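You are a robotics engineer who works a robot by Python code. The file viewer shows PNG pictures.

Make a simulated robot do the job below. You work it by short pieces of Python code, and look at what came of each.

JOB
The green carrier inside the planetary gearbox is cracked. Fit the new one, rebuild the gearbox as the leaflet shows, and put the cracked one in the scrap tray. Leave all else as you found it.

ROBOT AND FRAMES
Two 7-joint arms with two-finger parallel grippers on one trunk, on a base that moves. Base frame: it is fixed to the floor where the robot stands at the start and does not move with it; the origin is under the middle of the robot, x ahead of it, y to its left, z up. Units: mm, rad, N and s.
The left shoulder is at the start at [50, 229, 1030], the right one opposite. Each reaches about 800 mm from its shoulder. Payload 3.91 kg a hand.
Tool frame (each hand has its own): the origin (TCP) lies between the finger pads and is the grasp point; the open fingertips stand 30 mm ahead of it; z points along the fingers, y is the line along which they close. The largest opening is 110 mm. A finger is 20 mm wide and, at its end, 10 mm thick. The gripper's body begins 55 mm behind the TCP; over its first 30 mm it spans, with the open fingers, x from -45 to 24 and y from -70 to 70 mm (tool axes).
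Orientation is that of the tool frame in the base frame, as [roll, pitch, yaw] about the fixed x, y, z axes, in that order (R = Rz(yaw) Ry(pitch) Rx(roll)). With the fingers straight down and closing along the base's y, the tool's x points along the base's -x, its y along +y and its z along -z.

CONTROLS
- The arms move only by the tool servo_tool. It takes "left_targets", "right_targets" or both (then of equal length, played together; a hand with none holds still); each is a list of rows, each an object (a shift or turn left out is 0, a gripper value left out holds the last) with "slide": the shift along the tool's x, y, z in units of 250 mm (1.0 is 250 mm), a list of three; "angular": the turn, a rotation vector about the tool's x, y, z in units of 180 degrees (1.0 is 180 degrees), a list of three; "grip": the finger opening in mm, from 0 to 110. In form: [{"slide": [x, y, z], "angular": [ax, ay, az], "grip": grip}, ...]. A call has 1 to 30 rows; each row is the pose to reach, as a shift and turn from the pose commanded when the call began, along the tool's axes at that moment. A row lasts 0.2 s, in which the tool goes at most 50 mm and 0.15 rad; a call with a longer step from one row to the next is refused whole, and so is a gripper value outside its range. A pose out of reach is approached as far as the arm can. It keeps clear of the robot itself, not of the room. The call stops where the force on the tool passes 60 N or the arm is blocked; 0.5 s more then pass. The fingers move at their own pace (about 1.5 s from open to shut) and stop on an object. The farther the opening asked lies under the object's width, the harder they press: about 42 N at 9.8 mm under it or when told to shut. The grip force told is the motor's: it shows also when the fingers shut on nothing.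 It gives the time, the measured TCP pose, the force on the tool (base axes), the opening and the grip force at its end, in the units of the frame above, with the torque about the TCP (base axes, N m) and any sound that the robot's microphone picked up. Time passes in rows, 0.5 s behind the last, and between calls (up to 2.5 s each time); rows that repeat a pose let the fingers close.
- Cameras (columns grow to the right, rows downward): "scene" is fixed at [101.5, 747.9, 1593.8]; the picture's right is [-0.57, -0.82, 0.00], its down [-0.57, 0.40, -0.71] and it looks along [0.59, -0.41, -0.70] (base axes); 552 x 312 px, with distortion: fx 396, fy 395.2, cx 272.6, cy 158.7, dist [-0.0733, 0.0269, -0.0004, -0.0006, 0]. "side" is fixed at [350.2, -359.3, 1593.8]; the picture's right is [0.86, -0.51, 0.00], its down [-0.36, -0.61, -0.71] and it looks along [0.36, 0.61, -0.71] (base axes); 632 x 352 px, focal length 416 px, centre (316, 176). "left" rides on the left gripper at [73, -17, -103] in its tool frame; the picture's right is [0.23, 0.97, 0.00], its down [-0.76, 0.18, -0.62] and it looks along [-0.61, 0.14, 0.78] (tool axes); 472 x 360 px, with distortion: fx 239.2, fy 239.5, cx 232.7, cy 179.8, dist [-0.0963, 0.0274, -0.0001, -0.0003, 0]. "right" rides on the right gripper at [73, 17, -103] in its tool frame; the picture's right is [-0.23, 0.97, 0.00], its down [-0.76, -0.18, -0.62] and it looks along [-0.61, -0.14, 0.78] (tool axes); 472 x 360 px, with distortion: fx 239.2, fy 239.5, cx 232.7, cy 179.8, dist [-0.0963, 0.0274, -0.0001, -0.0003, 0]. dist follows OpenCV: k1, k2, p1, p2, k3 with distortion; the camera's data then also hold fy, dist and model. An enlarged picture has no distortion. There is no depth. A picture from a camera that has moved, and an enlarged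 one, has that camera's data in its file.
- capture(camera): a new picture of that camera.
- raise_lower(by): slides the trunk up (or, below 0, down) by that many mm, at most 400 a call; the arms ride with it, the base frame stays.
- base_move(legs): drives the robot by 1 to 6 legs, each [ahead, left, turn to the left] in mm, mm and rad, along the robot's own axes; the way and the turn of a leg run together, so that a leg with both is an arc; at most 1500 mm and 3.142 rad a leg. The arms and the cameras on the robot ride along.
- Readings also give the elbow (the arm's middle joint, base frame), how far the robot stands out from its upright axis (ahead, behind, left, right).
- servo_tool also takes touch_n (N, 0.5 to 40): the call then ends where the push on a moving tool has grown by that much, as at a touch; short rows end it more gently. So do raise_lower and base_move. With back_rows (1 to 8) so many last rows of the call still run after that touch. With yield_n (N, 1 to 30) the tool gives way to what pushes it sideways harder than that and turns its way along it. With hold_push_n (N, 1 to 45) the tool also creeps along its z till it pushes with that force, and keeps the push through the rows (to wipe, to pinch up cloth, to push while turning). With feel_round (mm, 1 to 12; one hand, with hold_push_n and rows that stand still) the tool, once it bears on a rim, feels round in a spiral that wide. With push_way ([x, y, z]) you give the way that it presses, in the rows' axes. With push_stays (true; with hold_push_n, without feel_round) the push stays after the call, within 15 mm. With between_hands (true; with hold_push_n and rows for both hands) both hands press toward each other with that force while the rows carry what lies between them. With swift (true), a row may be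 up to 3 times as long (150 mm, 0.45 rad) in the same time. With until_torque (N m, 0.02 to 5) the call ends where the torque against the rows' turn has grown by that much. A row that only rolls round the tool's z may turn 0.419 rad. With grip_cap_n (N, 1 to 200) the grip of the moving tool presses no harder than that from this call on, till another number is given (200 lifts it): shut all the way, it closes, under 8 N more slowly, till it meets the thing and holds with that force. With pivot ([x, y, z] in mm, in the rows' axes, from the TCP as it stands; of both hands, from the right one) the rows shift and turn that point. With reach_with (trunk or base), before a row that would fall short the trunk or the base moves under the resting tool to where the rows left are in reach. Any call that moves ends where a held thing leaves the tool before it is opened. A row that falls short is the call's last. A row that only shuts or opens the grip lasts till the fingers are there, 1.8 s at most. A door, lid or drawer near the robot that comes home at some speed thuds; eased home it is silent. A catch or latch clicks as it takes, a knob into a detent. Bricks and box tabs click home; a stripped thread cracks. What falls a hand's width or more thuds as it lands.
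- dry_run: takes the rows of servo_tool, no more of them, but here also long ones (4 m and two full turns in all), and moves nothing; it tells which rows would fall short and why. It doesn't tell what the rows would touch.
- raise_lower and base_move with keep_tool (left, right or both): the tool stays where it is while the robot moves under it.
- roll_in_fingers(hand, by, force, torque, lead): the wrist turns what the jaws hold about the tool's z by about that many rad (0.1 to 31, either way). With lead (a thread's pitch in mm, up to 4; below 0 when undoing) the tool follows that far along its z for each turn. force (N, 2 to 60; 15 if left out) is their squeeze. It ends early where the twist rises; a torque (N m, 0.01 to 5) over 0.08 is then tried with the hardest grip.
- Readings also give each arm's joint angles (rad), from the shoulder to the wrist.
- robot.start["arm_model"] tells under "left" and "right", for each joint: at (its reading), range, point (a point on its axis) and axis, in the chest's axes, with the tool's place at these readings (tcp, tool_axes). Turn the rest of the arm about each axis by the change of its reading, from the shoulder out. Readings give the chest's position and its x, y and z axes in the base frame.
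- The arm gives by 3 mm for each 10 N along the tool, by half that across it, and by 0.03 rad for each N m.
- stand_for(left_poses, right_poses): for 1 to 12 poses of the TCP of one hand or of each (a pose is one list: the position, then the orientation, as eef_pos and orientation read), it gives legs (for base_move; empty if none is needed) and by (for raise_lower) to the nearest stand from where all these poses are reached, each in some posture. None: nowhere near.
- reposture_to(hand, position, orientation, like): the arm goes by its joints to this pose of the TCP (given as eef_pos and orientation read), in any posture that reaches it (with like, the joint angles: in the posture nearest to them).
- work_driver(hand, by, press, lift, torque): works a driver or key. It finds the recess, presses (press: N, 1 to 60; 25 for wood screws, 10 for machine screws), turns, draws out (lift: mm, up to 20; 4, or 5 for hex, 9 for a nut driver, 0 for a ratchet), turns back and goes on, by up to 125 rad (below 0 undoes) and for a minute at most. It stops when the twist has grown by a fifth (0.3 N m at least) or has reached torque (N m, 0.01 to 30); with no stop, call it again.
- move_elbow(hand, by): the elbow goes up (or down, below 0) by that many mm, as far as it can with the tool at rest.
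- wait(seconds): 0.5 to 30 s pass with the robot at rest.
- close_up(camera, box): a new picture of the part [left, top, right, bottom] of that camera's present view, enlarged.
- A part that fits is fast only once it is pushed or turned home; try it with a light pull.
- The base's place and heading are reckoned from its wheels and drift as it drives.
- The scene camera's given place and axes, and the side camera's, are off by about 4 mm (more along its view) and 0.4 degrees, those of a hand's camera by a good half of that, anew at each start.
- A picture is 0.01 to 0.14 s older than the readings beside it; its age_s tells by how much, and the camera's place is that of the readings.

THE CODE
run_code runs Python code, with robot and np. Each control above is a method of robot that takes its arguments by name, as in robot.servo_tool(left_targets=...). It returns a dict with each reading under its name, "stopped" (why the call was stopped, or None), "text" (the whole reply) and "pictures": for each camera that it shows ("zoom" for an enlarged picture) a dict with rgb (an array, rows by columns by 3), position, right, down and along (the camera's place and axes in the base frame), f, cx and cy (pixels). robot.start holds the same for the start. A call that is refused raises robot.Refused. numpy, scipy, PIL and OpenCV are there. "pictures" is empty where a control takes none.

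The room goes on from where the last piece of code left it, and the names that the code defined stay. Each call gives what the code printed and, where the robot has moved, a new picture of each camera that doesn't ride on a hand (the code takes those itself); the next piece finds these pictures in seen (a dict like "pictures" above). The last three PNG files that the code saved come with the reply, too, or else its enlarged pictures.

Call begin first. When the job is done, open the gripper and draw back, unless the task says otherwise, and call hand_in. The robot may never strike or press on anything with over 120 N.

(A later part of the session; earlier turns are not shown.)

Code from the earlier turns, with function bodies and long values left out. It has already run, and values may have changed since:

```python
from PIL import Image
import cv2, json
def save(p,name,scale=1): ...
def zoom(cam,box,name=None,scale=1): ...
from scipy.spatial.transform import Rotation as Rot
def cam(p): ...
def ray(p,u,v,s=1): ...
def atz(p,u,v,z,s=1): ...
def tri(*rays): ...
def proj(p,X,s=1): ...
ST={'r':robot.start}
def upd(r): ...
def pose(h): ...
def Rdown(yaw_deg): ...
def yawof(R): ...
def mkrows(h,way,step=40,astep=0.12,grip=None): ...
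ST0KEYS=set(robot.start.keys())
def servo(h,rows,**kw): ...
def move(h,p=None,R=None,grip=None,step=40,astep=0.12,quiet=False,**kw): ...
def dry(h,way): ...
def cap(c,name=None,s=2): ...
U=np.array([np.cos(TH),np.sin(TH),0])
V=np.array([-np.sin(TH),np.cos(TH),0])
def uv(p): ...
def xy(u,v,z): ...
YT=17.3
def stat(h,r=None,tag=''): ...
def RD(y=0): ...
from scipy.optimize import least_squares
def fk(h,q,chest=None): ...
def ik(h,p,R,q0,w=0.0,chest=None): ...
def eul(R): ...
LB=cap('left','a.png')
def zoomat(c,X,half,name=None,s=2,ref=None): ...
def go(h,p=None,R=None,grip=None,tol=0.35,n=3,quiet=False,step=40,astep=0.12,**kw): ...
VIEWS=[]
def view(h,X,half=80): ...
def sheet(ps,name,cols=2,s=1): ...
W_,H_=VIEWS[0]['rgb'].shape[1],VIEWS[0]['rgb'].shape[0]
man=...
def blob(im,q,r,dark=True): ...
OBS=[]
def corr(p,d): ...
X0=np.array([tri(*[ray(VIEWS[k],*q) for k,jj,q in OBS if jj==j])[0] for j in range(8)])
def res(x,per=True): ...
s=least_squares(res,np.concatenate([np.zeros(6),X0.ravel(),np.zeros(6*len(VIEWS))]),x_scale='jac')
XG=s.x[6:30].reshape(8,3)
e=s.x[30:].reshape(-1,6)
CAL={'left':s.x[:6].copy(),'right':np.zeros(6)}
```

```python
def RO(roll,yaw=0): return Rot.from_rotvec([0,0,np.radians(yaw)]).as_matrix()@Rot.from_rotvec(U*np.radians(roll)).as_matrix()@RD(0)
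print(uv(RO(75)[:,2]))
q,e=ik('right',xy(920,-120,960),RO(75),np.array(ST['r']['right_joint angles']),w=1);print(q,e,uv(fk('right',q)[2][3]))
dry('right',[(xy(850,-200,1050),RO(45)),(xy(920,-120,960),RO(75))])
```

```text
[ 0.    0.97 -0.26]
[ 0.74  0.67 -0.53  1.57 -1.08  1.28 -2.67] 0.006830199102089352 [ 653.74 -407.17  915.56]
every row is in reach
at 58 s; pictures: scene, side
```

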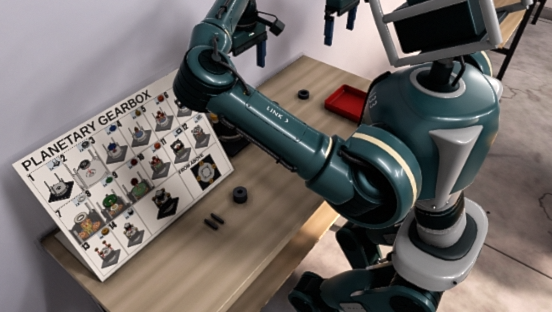

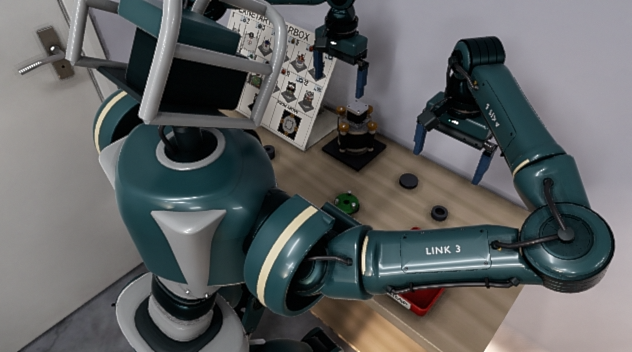

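```python
go('right',xy(850,-200,1050),RO(40),n=0); print(uv(ST['r']['right_elbow']),ST['r']['right_joint angles'])
go('right',xy(900,-150,1010),RO(65),n=0); print(uv(ST['r']['right_elbow']),ST['r']['right_joint angles'])
if ST['r']['right_elbow'][2]>1000:
    go('right',xy(920,-120,965),RO(75),n=0); print(uv(ST['r']['right_elbow']),ST['r']['right_joint angles'])
R1=cap('right','a.png')
```

```text
right uvz [ 851.32 -199.38 1049.5 ] yaw -0.1 tilt [ 0.13 36.81] F [ 0.67 -0.21 -0.5 ] T [-0.02 -0.02 -0.01] w 110.1 gf 0.0 t 60.1 
   >> left_mean force: [0.52, -0.34, -0.47]
   >> right_mean force: [0.03, 0.2, -0.45]
[ 610.71 -496.05 1146.8 ] [1.991, 1.136, -1.765, 1.831, -0.803, 1.265, -2.503]
 right uvz [ 898.77 -151.95 1007.6 ] yaw 0.1 tilt [-0.18 51.91] F [ 0.61 -0.4   0.1 ] T [-0.01  0.04  0.01] w 110.1 gf 0.0 t 61.6 
   >> left_mean force: [0.19, -0.24, 0.23]
   >> right_mean force: [0.14, 0.16, -0.1]
[ 643.62 -485.25 1096.7 ] [1.625, 1.049, -1.655, 1.677, -0.475, 1.0, -2.889]
 right uvz [ 920.8  -120.58  967.8 ] yaw 0.4 tilt [-0.29 55.38] F [0.72 0.3  0.1 ] T [ 0.04 -0.02  0.01] w 110.1 gf 0.0 t 62.6 
   >> left_mean force: [0.05, 0.1, 0.15]
   >> right_mean force: [0.29, 0.3, -0.26]
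[ 665.62 -460.68 1036.7 ] [1.278, 0.934, -1.381, 1.567, -0.454, 0.97, -3.026]
at 63 s; pictures: scene, side, a.png
```

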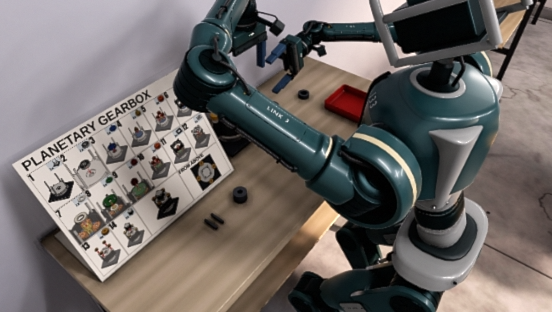

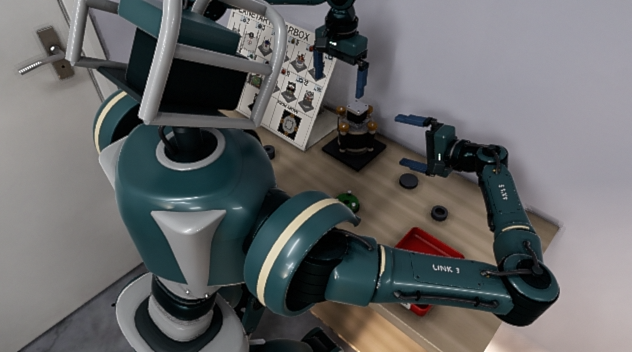

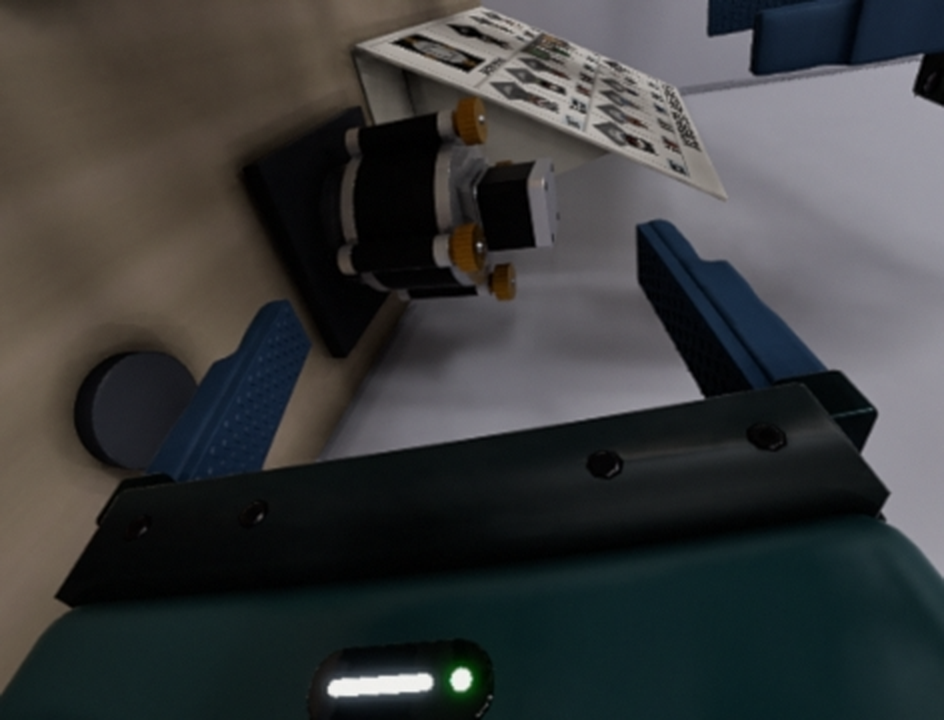

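```python
ST0KEYS|={'left_mean force','right_mean force'}
ZV=np.array([0,0,1.])
def ortho(p,C,a1,a2,half,px=700,grid=10,half2=None,gain=1.0,gamma=1.0,lab=True):
    # picture right = a1, picture up = a2
    half2=half2 or half; k=px/(2*half); py=int(round(2*half2*k))
    s=(np.arange(px)+0.5)/k-half; t=half2-(np.arange(py)+0.5)/k
    X=C+s[None,:,None]*a1+t[:,None,None]*a2
    q=proj(p,X.reshape(-1,3)).reshape(py,px,2).astype(np.float32)
    im=cv2.remap(np.asarray(p['rgb']).astype(np.uint8),q[...,0],q[...,1],cv2.INTER_CUBIC)
    im=(np.clip((im/255.)**gamma*gain,0,1)*255).astype(np.uint8)
    if grid:
        ov=im.copy(); c1=C@a1;c2=C@a2
        g1=np.arange(np.ceil((c1-half)/grid)*grid,c1+half,grid); g2=np.arange(np.ceil((c2-half2)/grid)*grid,c2+half2,grid)
        for g in g1:
            x=int(round((g-c1+half)*k-0.5)); cv2.line(ov,(x,0),(x,py),(0,255,255),1)
        for g in g2:
            y=int(round((half2-(g-c2))*k-0.5)); cv2.line(ov,(0,y),(px,y),(0,255,255),1)
        im=cv2.addWeighted(im,0.8,ov,0.2,0)
        for g in g1:
            x=int(round((g-c1+half)*k-0.5)); cv2.putText(im,'%d'%g,(x-12,12),cv2.FONT_HERSHEY_SIMPLEX,0.38,(255,255,0),1)
        for g in g2:
            y=int(round((half2-(g-c2))*k-0.5)); cv2.putText(im,'%d'%g,(0,y+4),cv2.FONT_HERSHEY_SIMPLEX,0.38,(255,255,0),1)
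    return im
def view(h,X,half=80):
    ref=cap(h); z=zoomat(h,X,half,None,ref=ref); z['pose']=pose(h); z['hand']=h
    return z
def cc(p): return corr(p,CAL[p['hand']])
def top(p,u,v,z,half=60,**k): return ortho(p,xy(u,v,z),-V,U,half,**k)   # right = -v (labels are -v), up = +u
def side(p,u,v,z,half=60,**k): return ortho(p,xy(u,v,z),-U,ZV,half,**k) if False else ortho(p,xy(u,v,z),U,ZV,half,**k)
def sv(im,name): Image.fromarray(im).save(name)
GU,GV=954.4,59.9
Rz=view('right',xy(GU,GV,900),105)
sv(side(Rz,GU,GV,900,90,px=1000,gamma=0.6),'a.png')
save(Rz,'b.png',2)
```

```text
at 63 s; pictures: a.png, b.png
```

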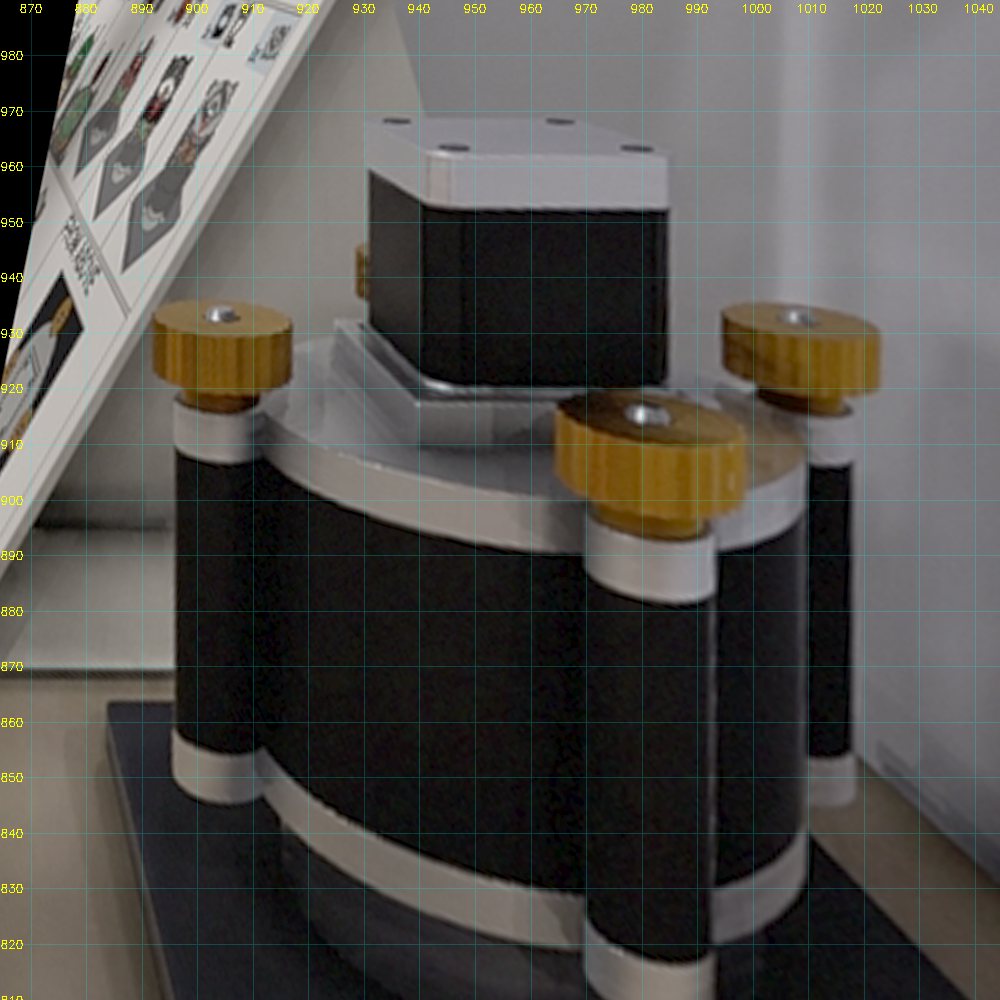

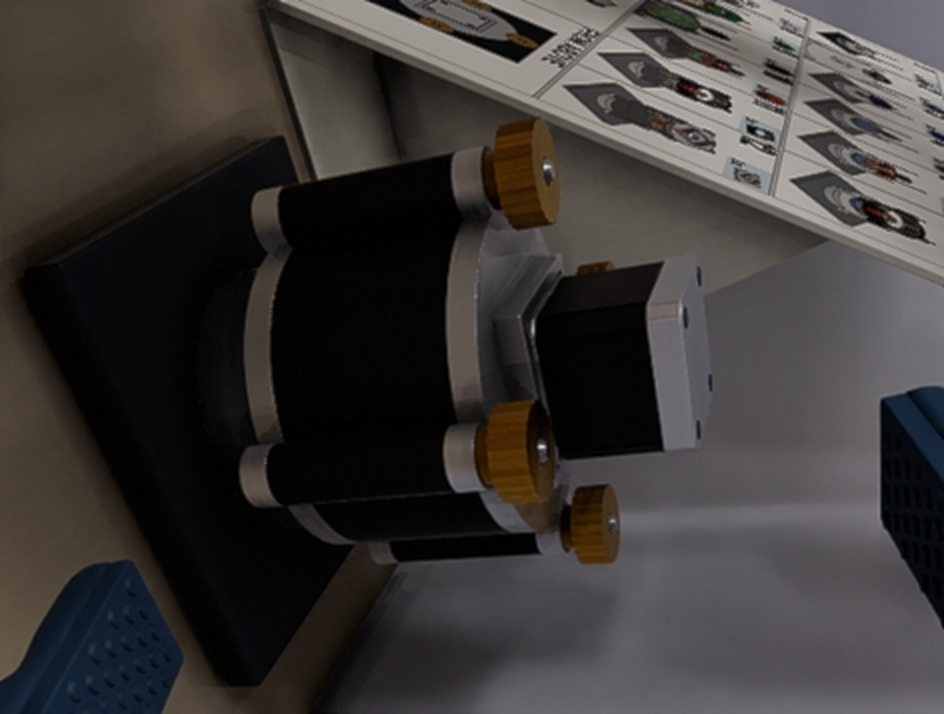

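```python
def grip(h,w,**kw):
    r=servo(h,[{'grip':float(w)},{'grip':float(w)},{'grip':float(w)}],**kw); return r
go('left',xy(GU,GV,1015),RD(0),grip=0,n=1)
grip('left',0)
stat('left')
Lc=cap('left','a.png')
r=move('left',xy(GU,GV,990),RD(0),step=1.5,touch_n=3)
Rz=view('right',xy(GU,GV,970),60)
sv(side(Rz,GU,GV,970,50,px=800,gamma=0.6),'b.png')
move('left',xy(GU,GV,1015),RD(0))
```

```text
left uvz [ 954.45   58.41 1014.3 ] yaw -0.1 tilt [ 0.11 -0.03] F [ 0.36  0.83 -0.5 ] T [0.03 0.01 0.03] w 0.1 gf 30.5 t 64.7 
 left uvz [ 954.45   58.41 1014.1 ] yaw -0.1 tilt [ 0.11 -0.03] F [ 1.18 -0.58  0.7 ] T [-0.05 -0.02  0.01] w 0.1 gf 29.4 t 65.4 
 left uvz [953.86  60.9  999.5 ] yaw -0.1 tilt [ 0.11 -0.03] F [-0.51  0.05 -0.1 ] T [0.01 0.01 0.04] w 0.1 gf 29.5 t 68.6 STOP:stopped in row 13 (left hand): the force on the tool changed by as much as was asked; the commanded pose now lies on the row's line, as far along as the tool got
   >> stopped in row 13 (left hand): the force on the tool changed by as much as was asked; the commanded pose now lies on the row's line, as far along as the tool got
 left uvz [ 954.41   58.63 1013.8 ] yaw 0.4 tilt [ 0.06 -0.03] F [-0.32 -0.01 -0.2 ] T [-0.02  0.01  0.01] w 0.1 gf 29.9 t 69.2
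at 69 s; pictures: scene, side, a.png, b.png
```

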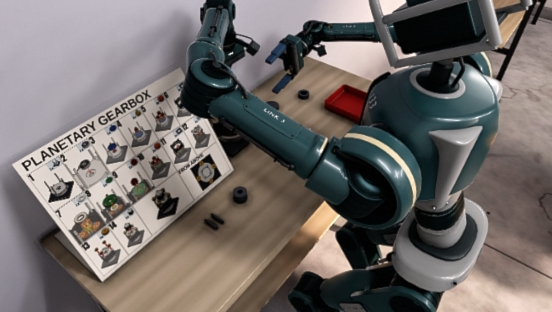

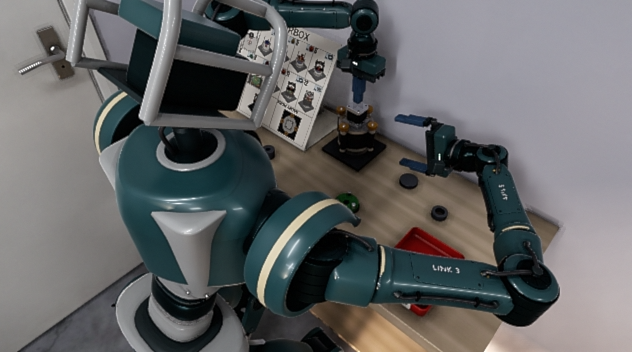

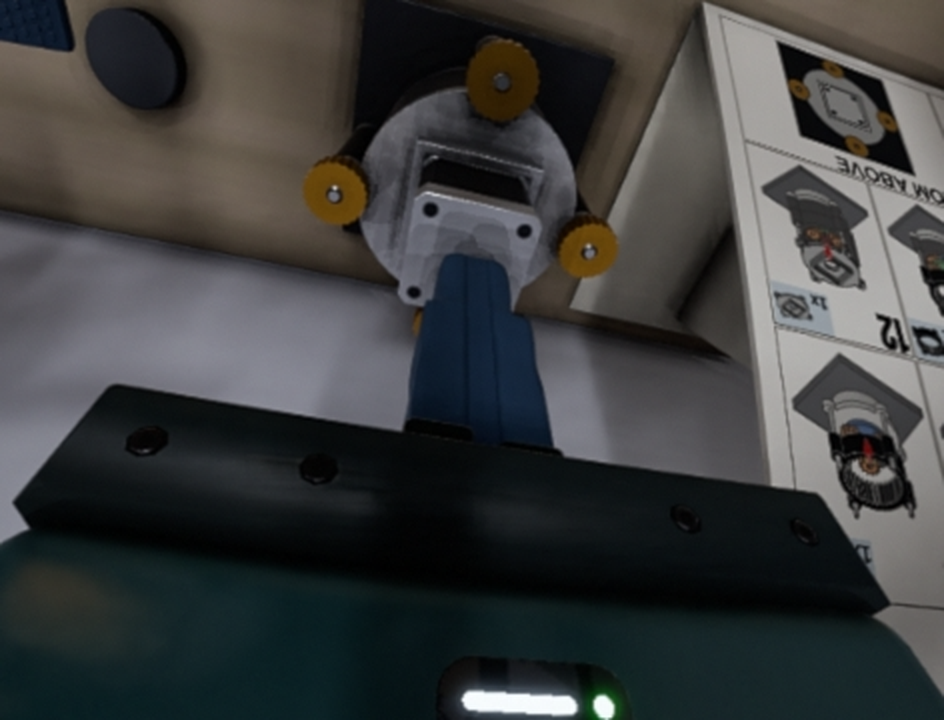

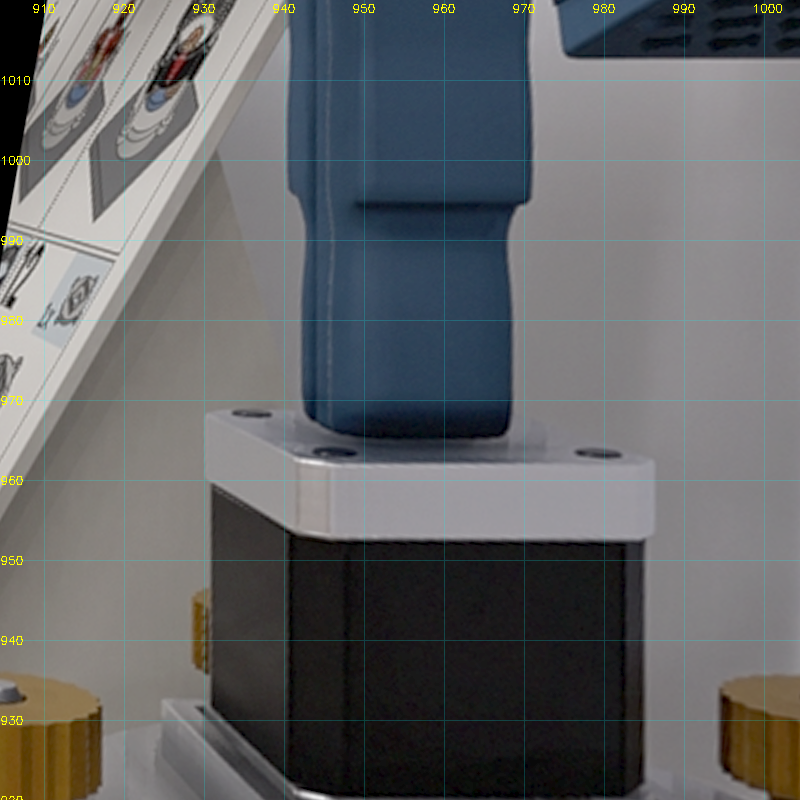

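```python
go('left',xy(GU,GV,1025),RD(0),grip=110,n=0); grip('left',110)
def dots(vw):
    return np.array([blob(vw['rgb'],proj(vw,XG[j]+[0,0,2.5])[0],16) for j in range(4)])
ref=cap('left'); q=proj(ref,xy(GU,GV,969))[0]; box=[float(q[0]-65),float(q[1]-50),float(q[0]+65),float(q[1]+50)]
def v1():
    z=zoom('left',box); z['pose']=pose('left'); z['hand']='left'; return z
V0=v1(); d0=dots(V0); X0_=np.array([atz(V0,*d,969) for d in d0]); p00=pose('left')[0]
refR=cap('right'); q=proj(refR,xy(GU,GV-55,1005))[0]; boxR=[float(q[0]-40),float(max(0,q[1]-30)),float(q[0]+40),float(max(0,q[1]-30)+60)]
cur=np.zeros(3)
for tg in [(0,.5,0),(0,1,0),(0,1.5,0),(0,2,0),(0,1.5,0),(0,1,0),(0,0,0),(.5,0,0),(1,0,0),(2,0,0),(1,0,0),(0,0,0),(0,0,20),(0,0,0),(-30,0,0),(0,0,0),(0,-30,0),(0,0,0),(0,0,0)]:
    tg=np.array(tg,float); d=tg-cur; cur=tg
    row={'slide':[float(-d[0]/250),float(d[1]/250),float(-d[2]/250)]}
    servo('left',[row,row,row])
    if np.abs(tg).max()<5:
        vw=v1(); dd=np.array([blob(vw['rgb'],x,22) for x in d0]); X=np.array([atz(V0,*d,969) for d in dd])
        print(tg,'read',uv(pose('left')[0]-p00),'cam',uv((X0_-X).mean(0))[:2],'tilt',np.degrees(uv(pose('left')[1][:,2])[:2]),ST['r']['left_joint angles'])
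save(V0,'a.png')
```

```text
left uvz [ 954.46   59.46 1025.9 ] yaw -0.0 tilt [-0.34 -0.32] F [-1.4   0.54  0.2 ] T [-0.02 -0.    0.  ] w 76.6 gf 0.8 t 70.3 
[0.  0.5 0. ] read [0.33 2.73 0.4 ] cam [-0.18  1.1 ] tilt [-0.29 -0.21] [1.955, 0.25, -1.777, 1.206, 1.962, -1.606, 0.934]
[0. 1. 0.] read [0.33 2.73 0.4 ] cam [-0.19  1.06] tilt [-0.29 -0.21] [1.955, 0.25, -1.777, 1.206, 1.962, -1.606, 0.934]
[0.  1.5 0. ] read [0.47 3.2  1.2 ] cam [-0.14  1.91] tilt [-0.29 -0.21] [1.955, 0.253, -1.777, 1.208, 1.96, -1.607, 0.932]
[0. 2. 0.] read [0.09 3.64 1.2 ] cam [-0.44  2.09] tilt [-0.17 -0.21] [1.955, 0.255, -1.777, 1.211, 1.96, -1.606, 0.934]
[0.  1.5 0. ] read [0.06 3.54 1.  ] cam [-0.55  2.04] tilt [-0.29 -0.21] [1.955, 0.255, -1.777, 1.211, 1.96, -1.606, 0.934]
[0. 1. 0.] read [0.06 3.54 1.  ] cam [-0.55  2.03] tilt [-0.29 -0.21] [1.955, 0.255, -1.777, 1.211, 1.96, -1.606, 0.934]
[0. 0. 0.] read [1.06 2.39 1.5 ] cam [-0.62  1.35] tilt [-0.29 -0.21] [1.953, 0.251, -1.775, 1.21, 1.96, -1.606, 0.935]
[0.5 0.  0. ] read [1.06 2.39 1.4 ] cam [-0.7   1.35] tilt [-0.29 -0.21] [1.953, 0.251, -1.775, 1.21, 1.96, -1.606, 0.935]
[1. 0. 0.] read [ 1.75  2.6  -0.1 ] cam [0.41 1.17] tilt [-0.29 -0.21] [1.951, 0.248, -1.775, 1.201, 1.958, -1.607, 0.93]
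[2. 0. 0.] read [ 2.28  1.28 -0.4 ] cam [0.66 0.44] tilt [-0.29 -0.21] [1.951, 0.244, -1.775, 1.196, 1.958, -1.609, 0.929]
[1. 0. 0.] read [ 2.2   2.35 -0.4 ] cam [0.38 1.1 ] tilt [-0.29 -0.21] [1.951, 0.248, -1.775, 1.201, 1.958, -1.607, 0.93]
[0. 0. 0.] read [0.98 1.79 1.3 ] cam [0.1 0.7] tilt [-0.29 -0.21] [1.953, 0.248, -1.773, 1.203, 1.96, -1.609, 0.934]
[0. 0. 0.] read [-0.86  3.3   1.5 ] cam [-0.79  1.08] tilt [-0.29 -0.21] [1.962, 0.25, -1.787, 1.208, 1.97, -1.602, 0.932]
[0. 0. 0.] read [-1.96 -0.23 -3.1 ] cam [-3.18 -0.75] tilt [-0.23 -0.44] [1.948, 0.25, -1.768, 1.213, 1.953, -1.607, 0.942]
[0. 0. 0.] read [ 1.08  1.44 -0.4 ] cam [ 0.46 -0.27] tilt [-0.17 -0.26] [1.955, 0.244, -1.777, 1.199, 1.962, -1.606, 0.93]
[0. 0. 0.] read [ 1.07  1.76 -0.5 ] cam [0.46 0.06] tilt [-0.23 -0.15] [1.955, 0.244, -1.778, 1.197, 1.962, -1.607, 0.93]
at 84 s; pictures: scene, side, a.png
```

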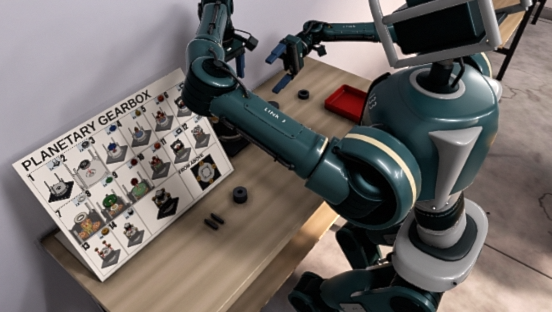

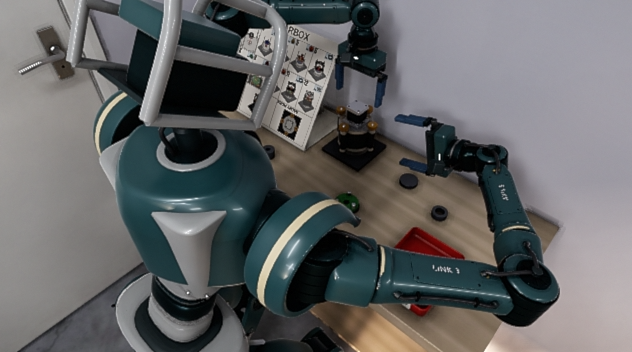

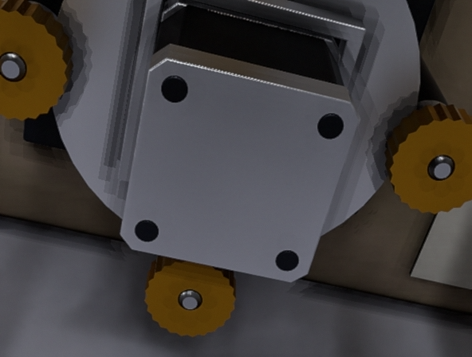

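```python
def res(x):
    d=x[:6];X=x[6:30].reshape(8,3);e=x[30:].reshape(-1,6);out=[]
    cs=[corr(v,d+e[k]) for k,v in enumerate(VIEWS)]
    for k,j,q in OBS: out+=list((proj(cs[k],X[j])[0]-q)/(0.4 if j<4 else 0.8))
    out+=list(d[:3]/2.5)+list(d[3:]/0.005)+list((e[:,:3]/0.7).ravel())+list((e[:,3:]/0.002).ravel())
    out+=list((X[:4,2]-969)/1.0)
    return np.array(out)
s=least_squares(res,s.x,x_scale='jac')
print(s.x[:3],np.degrees(s.x[3:6]),s.cost)
XG=s.x[6:30].reshape(8,3)
for a in XG: print(uv(a))
rr=res(s.x)[:2*len(OBS)].reshape(-1,2)
for k in range(8): print(k,[tuple(np.round(rr[i],1)) for i,o in enumerate(OBS) if o[0]==k])
def tool2w(p,X): P,R=p['pose']; return P+np.atleast_2d(X)@R.T
def draw(p,lines,name=None,s=2,col=(255,0,0),im=None):
    if im is None: im=cv2.resize(np.asarray(p['rgb']).astype(np.uint8),None,fx=s,fy=s,interpolation=cv2.INTER_CUBIC)
    for L in lines:
        q=proj(p,np.array(L,float),s); cv2.polylines(im,[np.round(q*16).astype(np.int32)],False,col,1,cv2.LINE_AA,4)
    if name: sv(im,name)
    return im
def fing(p,w):
    out=[]
    for sg in (1,-1):
        y=sg*w/2
        out.append(tool2w(p,[[10,y,0],[10,y,30],[-10,y,30],[-10,y,0]]))
        out.append(tool2w(p,[[10,y,30],[10,y+sg*10,30],[10,y+sg*10,0]]))
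    return out
ims=[]
P,R=pose('left')
for w,ys in [(110,[55,-55]),(40,[0]),(0,[0])]:
    grip('left',w)
    for y in ys:
        P,R=pose('left'); vw=view('left',P+R@[0,y,20],50 if w==40 else 35)
        im=draw(vw,fing(vw,ST['r']['left_gripper_width']),s=1.5)
        im=draw(corr(vw,s.x[:6]),fing(vw,ST['r']['left_gripper_width']),s=1.5,col=(0,255,0),im=im)
        ims.append((255*(im/255.)**0.6).astype(np.uint8))
sheet(ims,'a.png',2)
```

```text
[-0.14 -1.1  -1.78] [ 0.04  0.24 -0.08] 118.37358226442612
[938.42  44.12 968.74]
[938.57  75.76 968.64]
[970.32  75.55 969.12]
[970.15  43.89 969.23]
[901.11  60.17 934.87]
[954.7  113.16 934.18]
[1007.5    59.57  934.11]
[954.07   6.62 934.45]
0 [(np.float64(0.8), np.float64(-0.8)), (np.float64(-0.8), np.float64(-0.7)), (np.float64(-0.7), np.float64(1.1)), (np.float64(0.0), np.float64(0.8)), (np.float64(-0.6), np.float64(-0.2)), (np.float64(-0.2), np.float64(0.5)), (np.float64(0.6), np.float64(-0.6)), (np.float64(1.1), np.float64(-0.3))]
1 [(np.float64(0.4), np.float64(-0.9)), (np.float64(-0.7), np.float64(-0.6)), (np.float64(-0.2), np.float64(1.0)), (np.float64(0.6), np.float64(1.2)), (np.float64(-0.5), np.float64(-0.3)), (np.float64(0.1), np.float64(-0.4)), (np.float64(0.4), np.float64(-0.7))]
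2 [(np.float64(0.2), np.float64(-0.4)), (np.float64(-0.3), np.float64(-0.7)), (np.float64(0.1), np.float64(1.1)), (np.float64(0.4), np.float64(0.8)), (np.float64(-0.1), np.float64(0.1)), (np.float64(-0.7), np.float64(-0.9)), (np.float64(0.2), np.float64(-0.1)), (np.float64(-0.3), np.float64(-0.8))]
3 [(np.float64(0.3), np.float64(-1.0)), (np.float64(0.1), np.float64(0.0)), (np.float64(-0.4), np.float64(0.8)), (np.float64(-0.2), np.float64(0.1)), (np.float64(0.2), np.float64(0.9)), (np.float64(-0.4), np.float64(-0.1)), (np.float64(0.0), np.float64(-0.5))]
4 [(np.float64(0.4), np.float64(-0.1)), (np.float64(0.4), np.float64(0.2)), (np.float64(-0.5), np.float64(0.6)), (np.float64(-0.2), np.float64(-0.3)), (np.float64(-0.4), np.float64(0.3)), (np.float64(-0.2), np.float64(0.1)), (np.float64(0.0), np.float64(-0.6)), (np.float64(0.4), np.float64(0.3))]
5 [(np.float64(0.2), np.float64(-0.9)), (np.float64(-0.6), np.float64(-1.0)), (np.float64(-0.2), np.float64(1.4)), (np.float64(0.1), np.float64(1.7)), (np.float64(0.4), np.float64(0.2)), (np.float64(-0.7), np.float64(-1.1)), (np.float64(-0.4), np.float64(-1.1)), (np.float64(1.3), np.float64(-0.4))]
6 [(np.float64(0.4), np.float64(-0.4)), (np.float64(-0.2), np.float64(-0.9)), (np.float64(0.1), np.float64(0.3)), (np.float64(0.6), np.float64(1.4)), (np.float64(0.1), np.float64(0.1)), (np.float64(-1.0), np.float64(-0.3)), (np.float64(-0.5), np.float64(-0.6)), (np.float64(0.1), np.float64(0.6))]
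7 [(np.float64(-1.2), np.float64(4.6)), (np.float64(0.7), np.float64(4.6)), (np.float64(0.2), np.float64(-6.9)), (np.float64(1.3), np.float64(-6.5)), (np.float64(-0.0), np.float64(-0.7)), (np.float64(0.6), np.float64(2.3)), (np.float64(-0.4), np.float64(3.9)), (np.float64(-1.5), np.float64(1.6))]
at 88 s; pictures: scene, side, a.png
```

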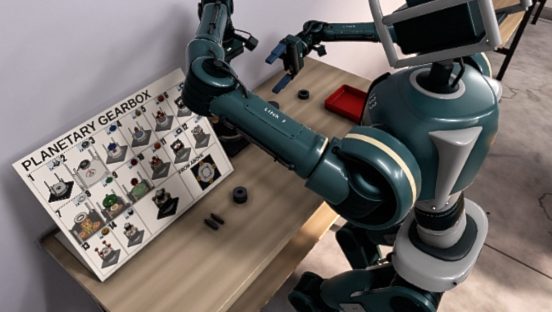

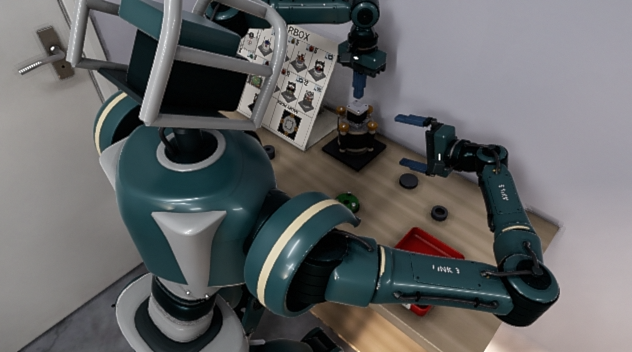

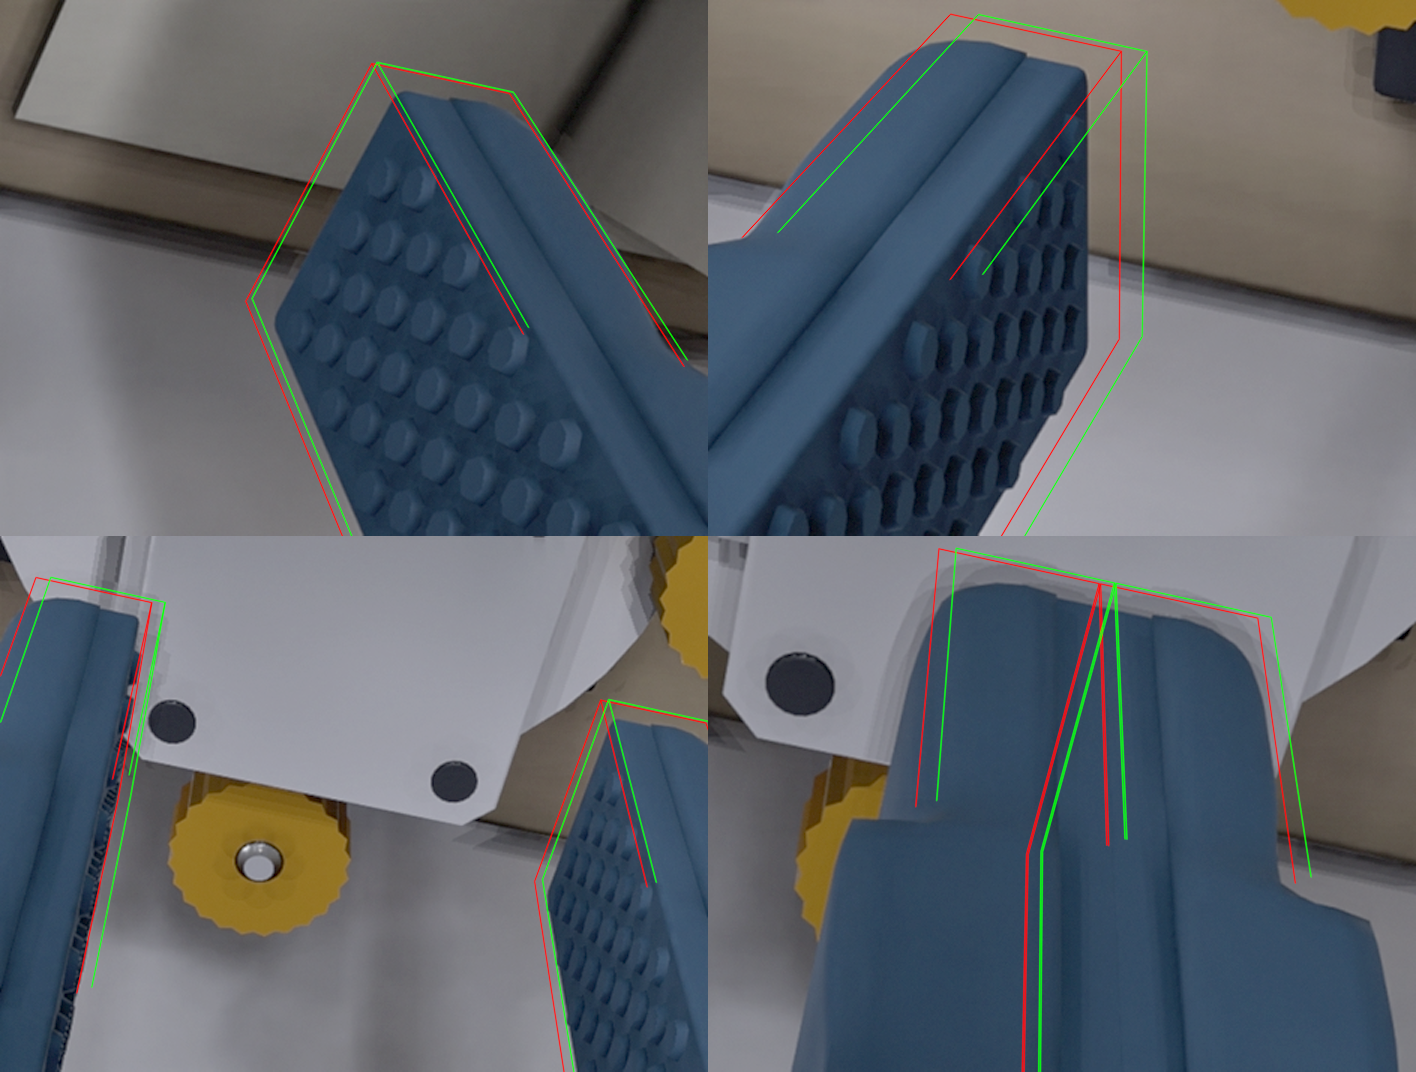

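```python
OBS=[(k,j,(np.array(man[k][j],float)-[(k%3)*W_,(k//3)*H_]) if j>=4 else blob(VIEWS[k]['rgb'],np.array(man[k][j],float)-[(k%3)*W_,(k//3)*H_],7 if k==7 else (8.5 if j>=2 else 10))) for k,j,q in OBS]
VC=vw  # shut fingers
mid=[((1056+1153)/2-708,(598+617)/2-536),((1058+1172)/2-708,(830+850)/2-536)]
def res(x):
    d=x[:6];X=x[6:30].reshape(8,3);e=x[30:].reshape(-1,6);out=[]
    cs=[corr(v,d+e[k]) for k,v in enumerate(VIEWS)]
    for k,j,q in OBS: out+=list((proj(cs[k],X[j])[0]-q)/(0.4 if j<4 else 0.8))
    out+=list(d[:3]/2.5)+list(d[3:]/0.005)+list((e[:,:3]/0.7).ravel())+list((e[:,3:]/0.002).ravel())
    out+=list((X[:4,2]-969)/1.0)
    P,R=VC['pose']; c=corr(VC,d); o,dd=ray(c,*mid[0],1.5); o=R.T@(o-P); dd=R.T@dd; t=(10-o[0])/dd[0]; pt=o+t*dd
    out+=[pt[1]/0.15]
    res.pt=pt
    return np.array(out)
s=least_squares(res,s.x,x_scale='jac',loss='soft_l1')
print(s.x[:3],np.degrees(s.x[3:6]),s.cost,res.pt)
XG=s.x[6:30].reshape(8,3)
for a in XG: print(uv(a))
rr=res(s.x)[:2*len(OBS)]; print(np.abs(rr).max(),rr.std())
e=s.x[30:].reshape(-1,6);print(np.c_[e[:,:3],np.degrees(e[:,3:])])
CAL['left']=s.x[:6].copy()
print(uv(XG[4:].mean(0)),uv(XG[:4].mean(0)))
```

```text
[-0.07 -0.12  1.86] [-0.   -0.16  0.06] 13.72222163743898 [10.   -0.04 27.63]
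[938.4   44.31 969.1 ]
[938.63  75.4  969.02]
[969.71  75.17 969.03]
[969.49  44.09 969.1 ]
[901.96  60.15 936.25]
[954.46 111.81 936.19]
[1005.97   59.24  936.15]
[953.59   7.59 936.35]
1.0664120299278324 0.3334125919482668
[[-0.72 -1.16  0.78  0.03 -0.02  0.05]
 [-0.13  0.01  0.39  0.    0.01  0.  ]
 [ 0.13  0.22 -0.24  0.01  0.03 -0.02]
 [-0.01 -1.2  -0.87  0.04 -0.05  0.06]
 [-0.53  0.4  -0.17 -0.05 -0.05  0.04]
 [-0.01 -1.34  0.39  0.05  0.03  0.  ]
 [ 0.38  0.15 -0.3  -0.01 -0.01 -0.07]
 [ 0.41  0.21  0.14 -0.01  0.03 -0.02]]
[954.    59.7  936.23] [954.06  59.74 969.06]
at 88 s; pictures: none, as the robot has not moved
```

```python
GU,GV,GY=954.0,59.7,-0.5
def G(a,b,z):
    c,s_=np.cos(np.radians(GY)),np.sin(np.radians(GY)); return xy(GU+c*a-s_*b,GV+s_*a+c*b,z)
STUD={'B':G(-52,0,936.2),'A':G(0,52,936.2),'D':G(52,0,936.2),'C':G(0,-52,936.2)}
def pnp(vw,pts,sig=0.5):
    # pts: list of (X,q). returns pose correction e (tool axes) on top of CAL
    d=CAL[vw['hand']]
    def f(e):
        c=corr(vw,d+e); return np.concatenate([((proj(c,X)[0]-q)/sig) for X,q in pts]+[e[:3]/1.5,e[3:]/0.0015])
    s_=least_squares(f,np.zeros(6),x_scale=[1,1,1,.002,.002,.002]); e=s_.x
    vw['e']=e; P,R=vw['pose']; Rn=R@Rot.from_rotvec(e[3:]).as_matrix()
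    cpos=np.array(corr(vw,d+e)['position']); ct=R.T@(np.array(vw['position'])-P)+d[:3]
    vw['true']=(cpos-Rn@ct,Rn)
    return vw['true'],np.abs(s_.fun[:2*len(pts)]).max()*sig
def cc(p): return corr(p,CAL[p['hand']]+p.get('e',0))
def motor_pts(vw):
    c=cc(vw); out=[]
    for j in range(4):
        q=proj(c,XG[j])[0]; r=np.linalg.norm(proj(c,XG[j]+V*3.6)[0]-q)
        out.append((XG[j],blob(vw['rgb'],q,r)))
    return out
grip('left',66)
go('left',G(0,0,1005),RD(GY),n=0)
go('left',G(0,0,976),RD(GY),n=0,step=8,touch_n=8)
vw=view('left',G(0,0,950),90)
(tp,tR),err=pnp(vw,motor_pts(vw)); print(uv(tp),yawof(tR)-YT,err)
save(vw,'a.png',1.5)
Rz=view('right',G(0,0,950),80); sv(side(Rz,GU,GV,950,70,px=700,gamma=0.6),'b.png')
```

```text
 left uvz [ 952.37   61.16 1004.8 ] yaw -0.6 tilt [0.17 0.09] F [-0.54 -0.04 -0.7 ] T [ 0.01 -0.01 -0.02] w 65.3 gf 0.0 t 90.4 
 left uvz [952.99  58.45 977.7 ] yaw -0.6 tilt [0.06 0.09] F [-0.7   0.11 -0.4 ] T [0.01 0.03 0.03] w 65.3 gf 0.1 t 92.1 
[951.19  58.48 978.54] -0.5585837964912663 0.25559121584439026
at 92 s; pictures: scene, side, a.png, b.png
```

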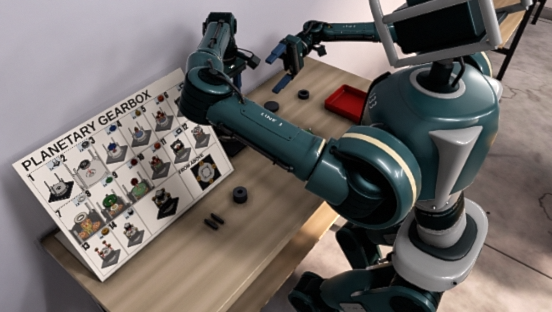

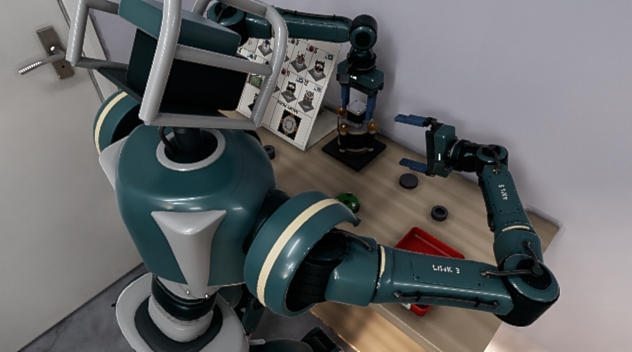

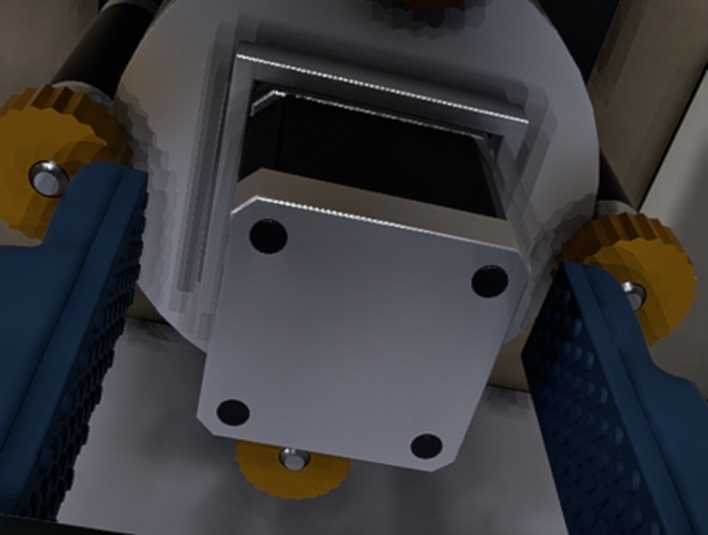

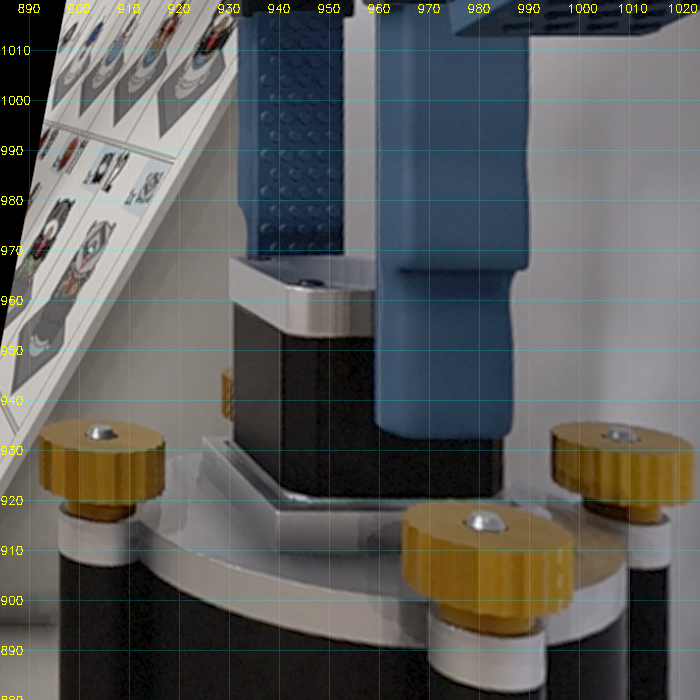

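```python
def nudge(h,d,dyaw=0,hold=2,step=40,astep=0.12,grip=None,**kw):
    P,R=pose(h); Rn=Rot.from_rotvec([0,0,np.radians(dyaw)]).as_matrix()@R
    rows=mkrows(h,[(P+np.array(d,float),Rn)],step,astep,grip)
    assert len(rows)<=30
    rows=(rows+[rows[-1]]*hold)[:30]
    return servo(h,rows,**kw)
def vservo(target,meas,tol=0.45,n=6,gain=0.8,ztol=1.2):
    for it in range(n):
        tp,tR=meas(); d=np.array(target)-tp
        print('  vs',uv(tp),'err',uv(d))
        if np.linalg.norm(d[:2])<tol and abs(d[2])<ztol: break
        if it<n-1: nudge('left',d*gain)
    return tp,tR
def meas_motor():
    vw=view('left',G(0,0,960),70); return pnp(vw,motor_pts(vw))[0]
vservo(G(0,0,976),meas_motor)
r=grip('left',0); stat('left',r)
MOT_in=view('left',G(0,0,960),80); print(pnp(MOT_in,motor_pts(MOT_in)))
r=nudge('left',[0,0,8],step=1,touch_n=18); stat('left',r)
Rz=view('right',G(0,0,930),80); sv(side(Rz,GU,GV,930,70,px=700,gamma=0.6),'b.png')
```

```text
vs [951.18  58.44 978.51] err [ 2.82  1.26 -2.51]
  vs [956.58  59.56 974.84] err [-2.58  0.14  1.16]
  vs [955.27  59.8  976.4 ] err [-1.27 -0.1  -0.4 ]
  vs [953.72  59.23 974.5 ] err [0.28 0.47 1.5 ]
  vs [953.71  59.25 976.62] err [ 0.29  0.45 -0.62]
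  vs [953.25  59.6  975.08] err [0.75 0.1  0.92]
 left uvz [954.28  59.2  976.  ] yaw -0.6 tilt [ 0.17 -0.04] F [-0.39 -0.93  0.3 ] T [-0.01 -0.05  0.02] w 41.5 gf 42.1 t 96.8 
   >> heard: pop
((array([893.09, 339.69, 974.97]), array([[-0.96, -0.29,  0.  ],
       [-0.29,  0.96,  0.  ],
       [-0.  , -0.  , -1.  ]])), np.float64(0.13052683501734919))
 left uvz [955.25  59.63 983.7 ] yaw -0.5 tilt [0.12 0.09] F [-0.52  0.69 -3.4 ] T [ 0.01 -0.   -0.01] w 41.5 gf 41.8 t 99.0
at 99 s; pictures: scene, side, b.png
```

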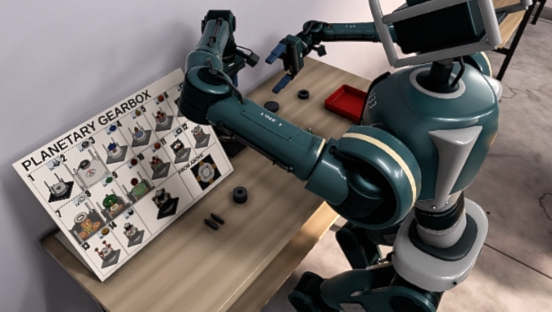

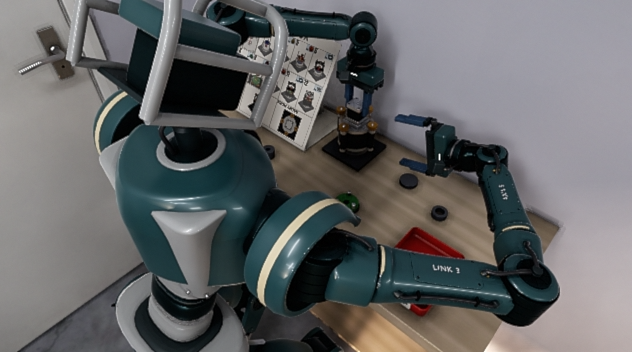

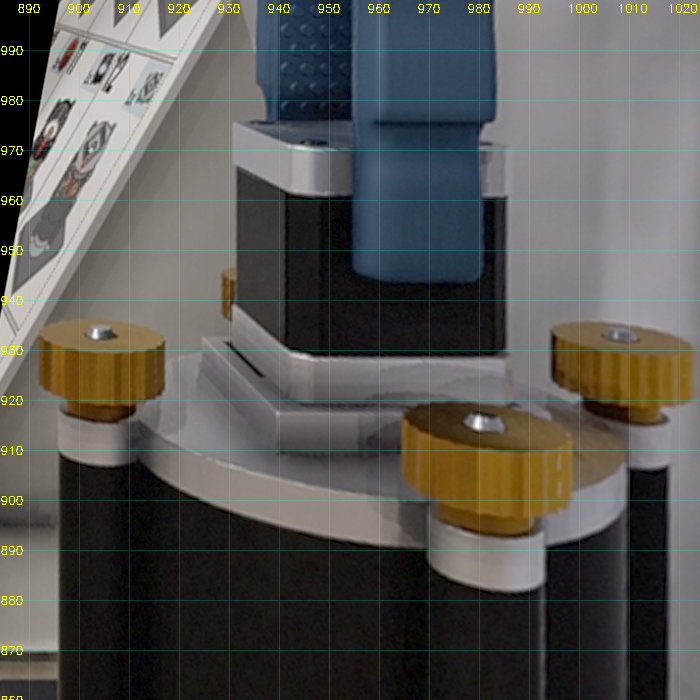

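```python
r=nudge('left',[0,0,20],step=2,touch_n=10); stat('left',r)
Rz=view('right',G(0,0,935),50); sv(side(Rz,GU,GV,935,40,px=600,gamma=0.6),'a.png')
r=nudge('left',[0,0,30],step=4,touch_n=10); stat('left',r)
Rz=view('right',G(0,0,950),60); sv(side(Rz,GU,GV,950,50,px=700,gamma=0.6),'b.png')
vw=view('left',G(0,0,918),70); save(vw,'c.png',1.5)
```

```text
left uvz [ 954.68   61.17 1002.  ] yaw -0.6 tilt [0.17 0.03] F [-0.02 -0.73 -3.9 ] T [-0.01  0.01  0.  ] w 41.5 gf 41.7 t 101.6 
 left uvz [ 955.19   59.12 1034.5 ] yaw -0.6 tilt [0.17 0.03] F [-0.46 -0.48 -3.2 ] T [0.01 0.02 0.  ] w 41.5 gf 42.3 t 103.8
at 104 s; pictures: scene, side, a.png, b.png, c.png
```

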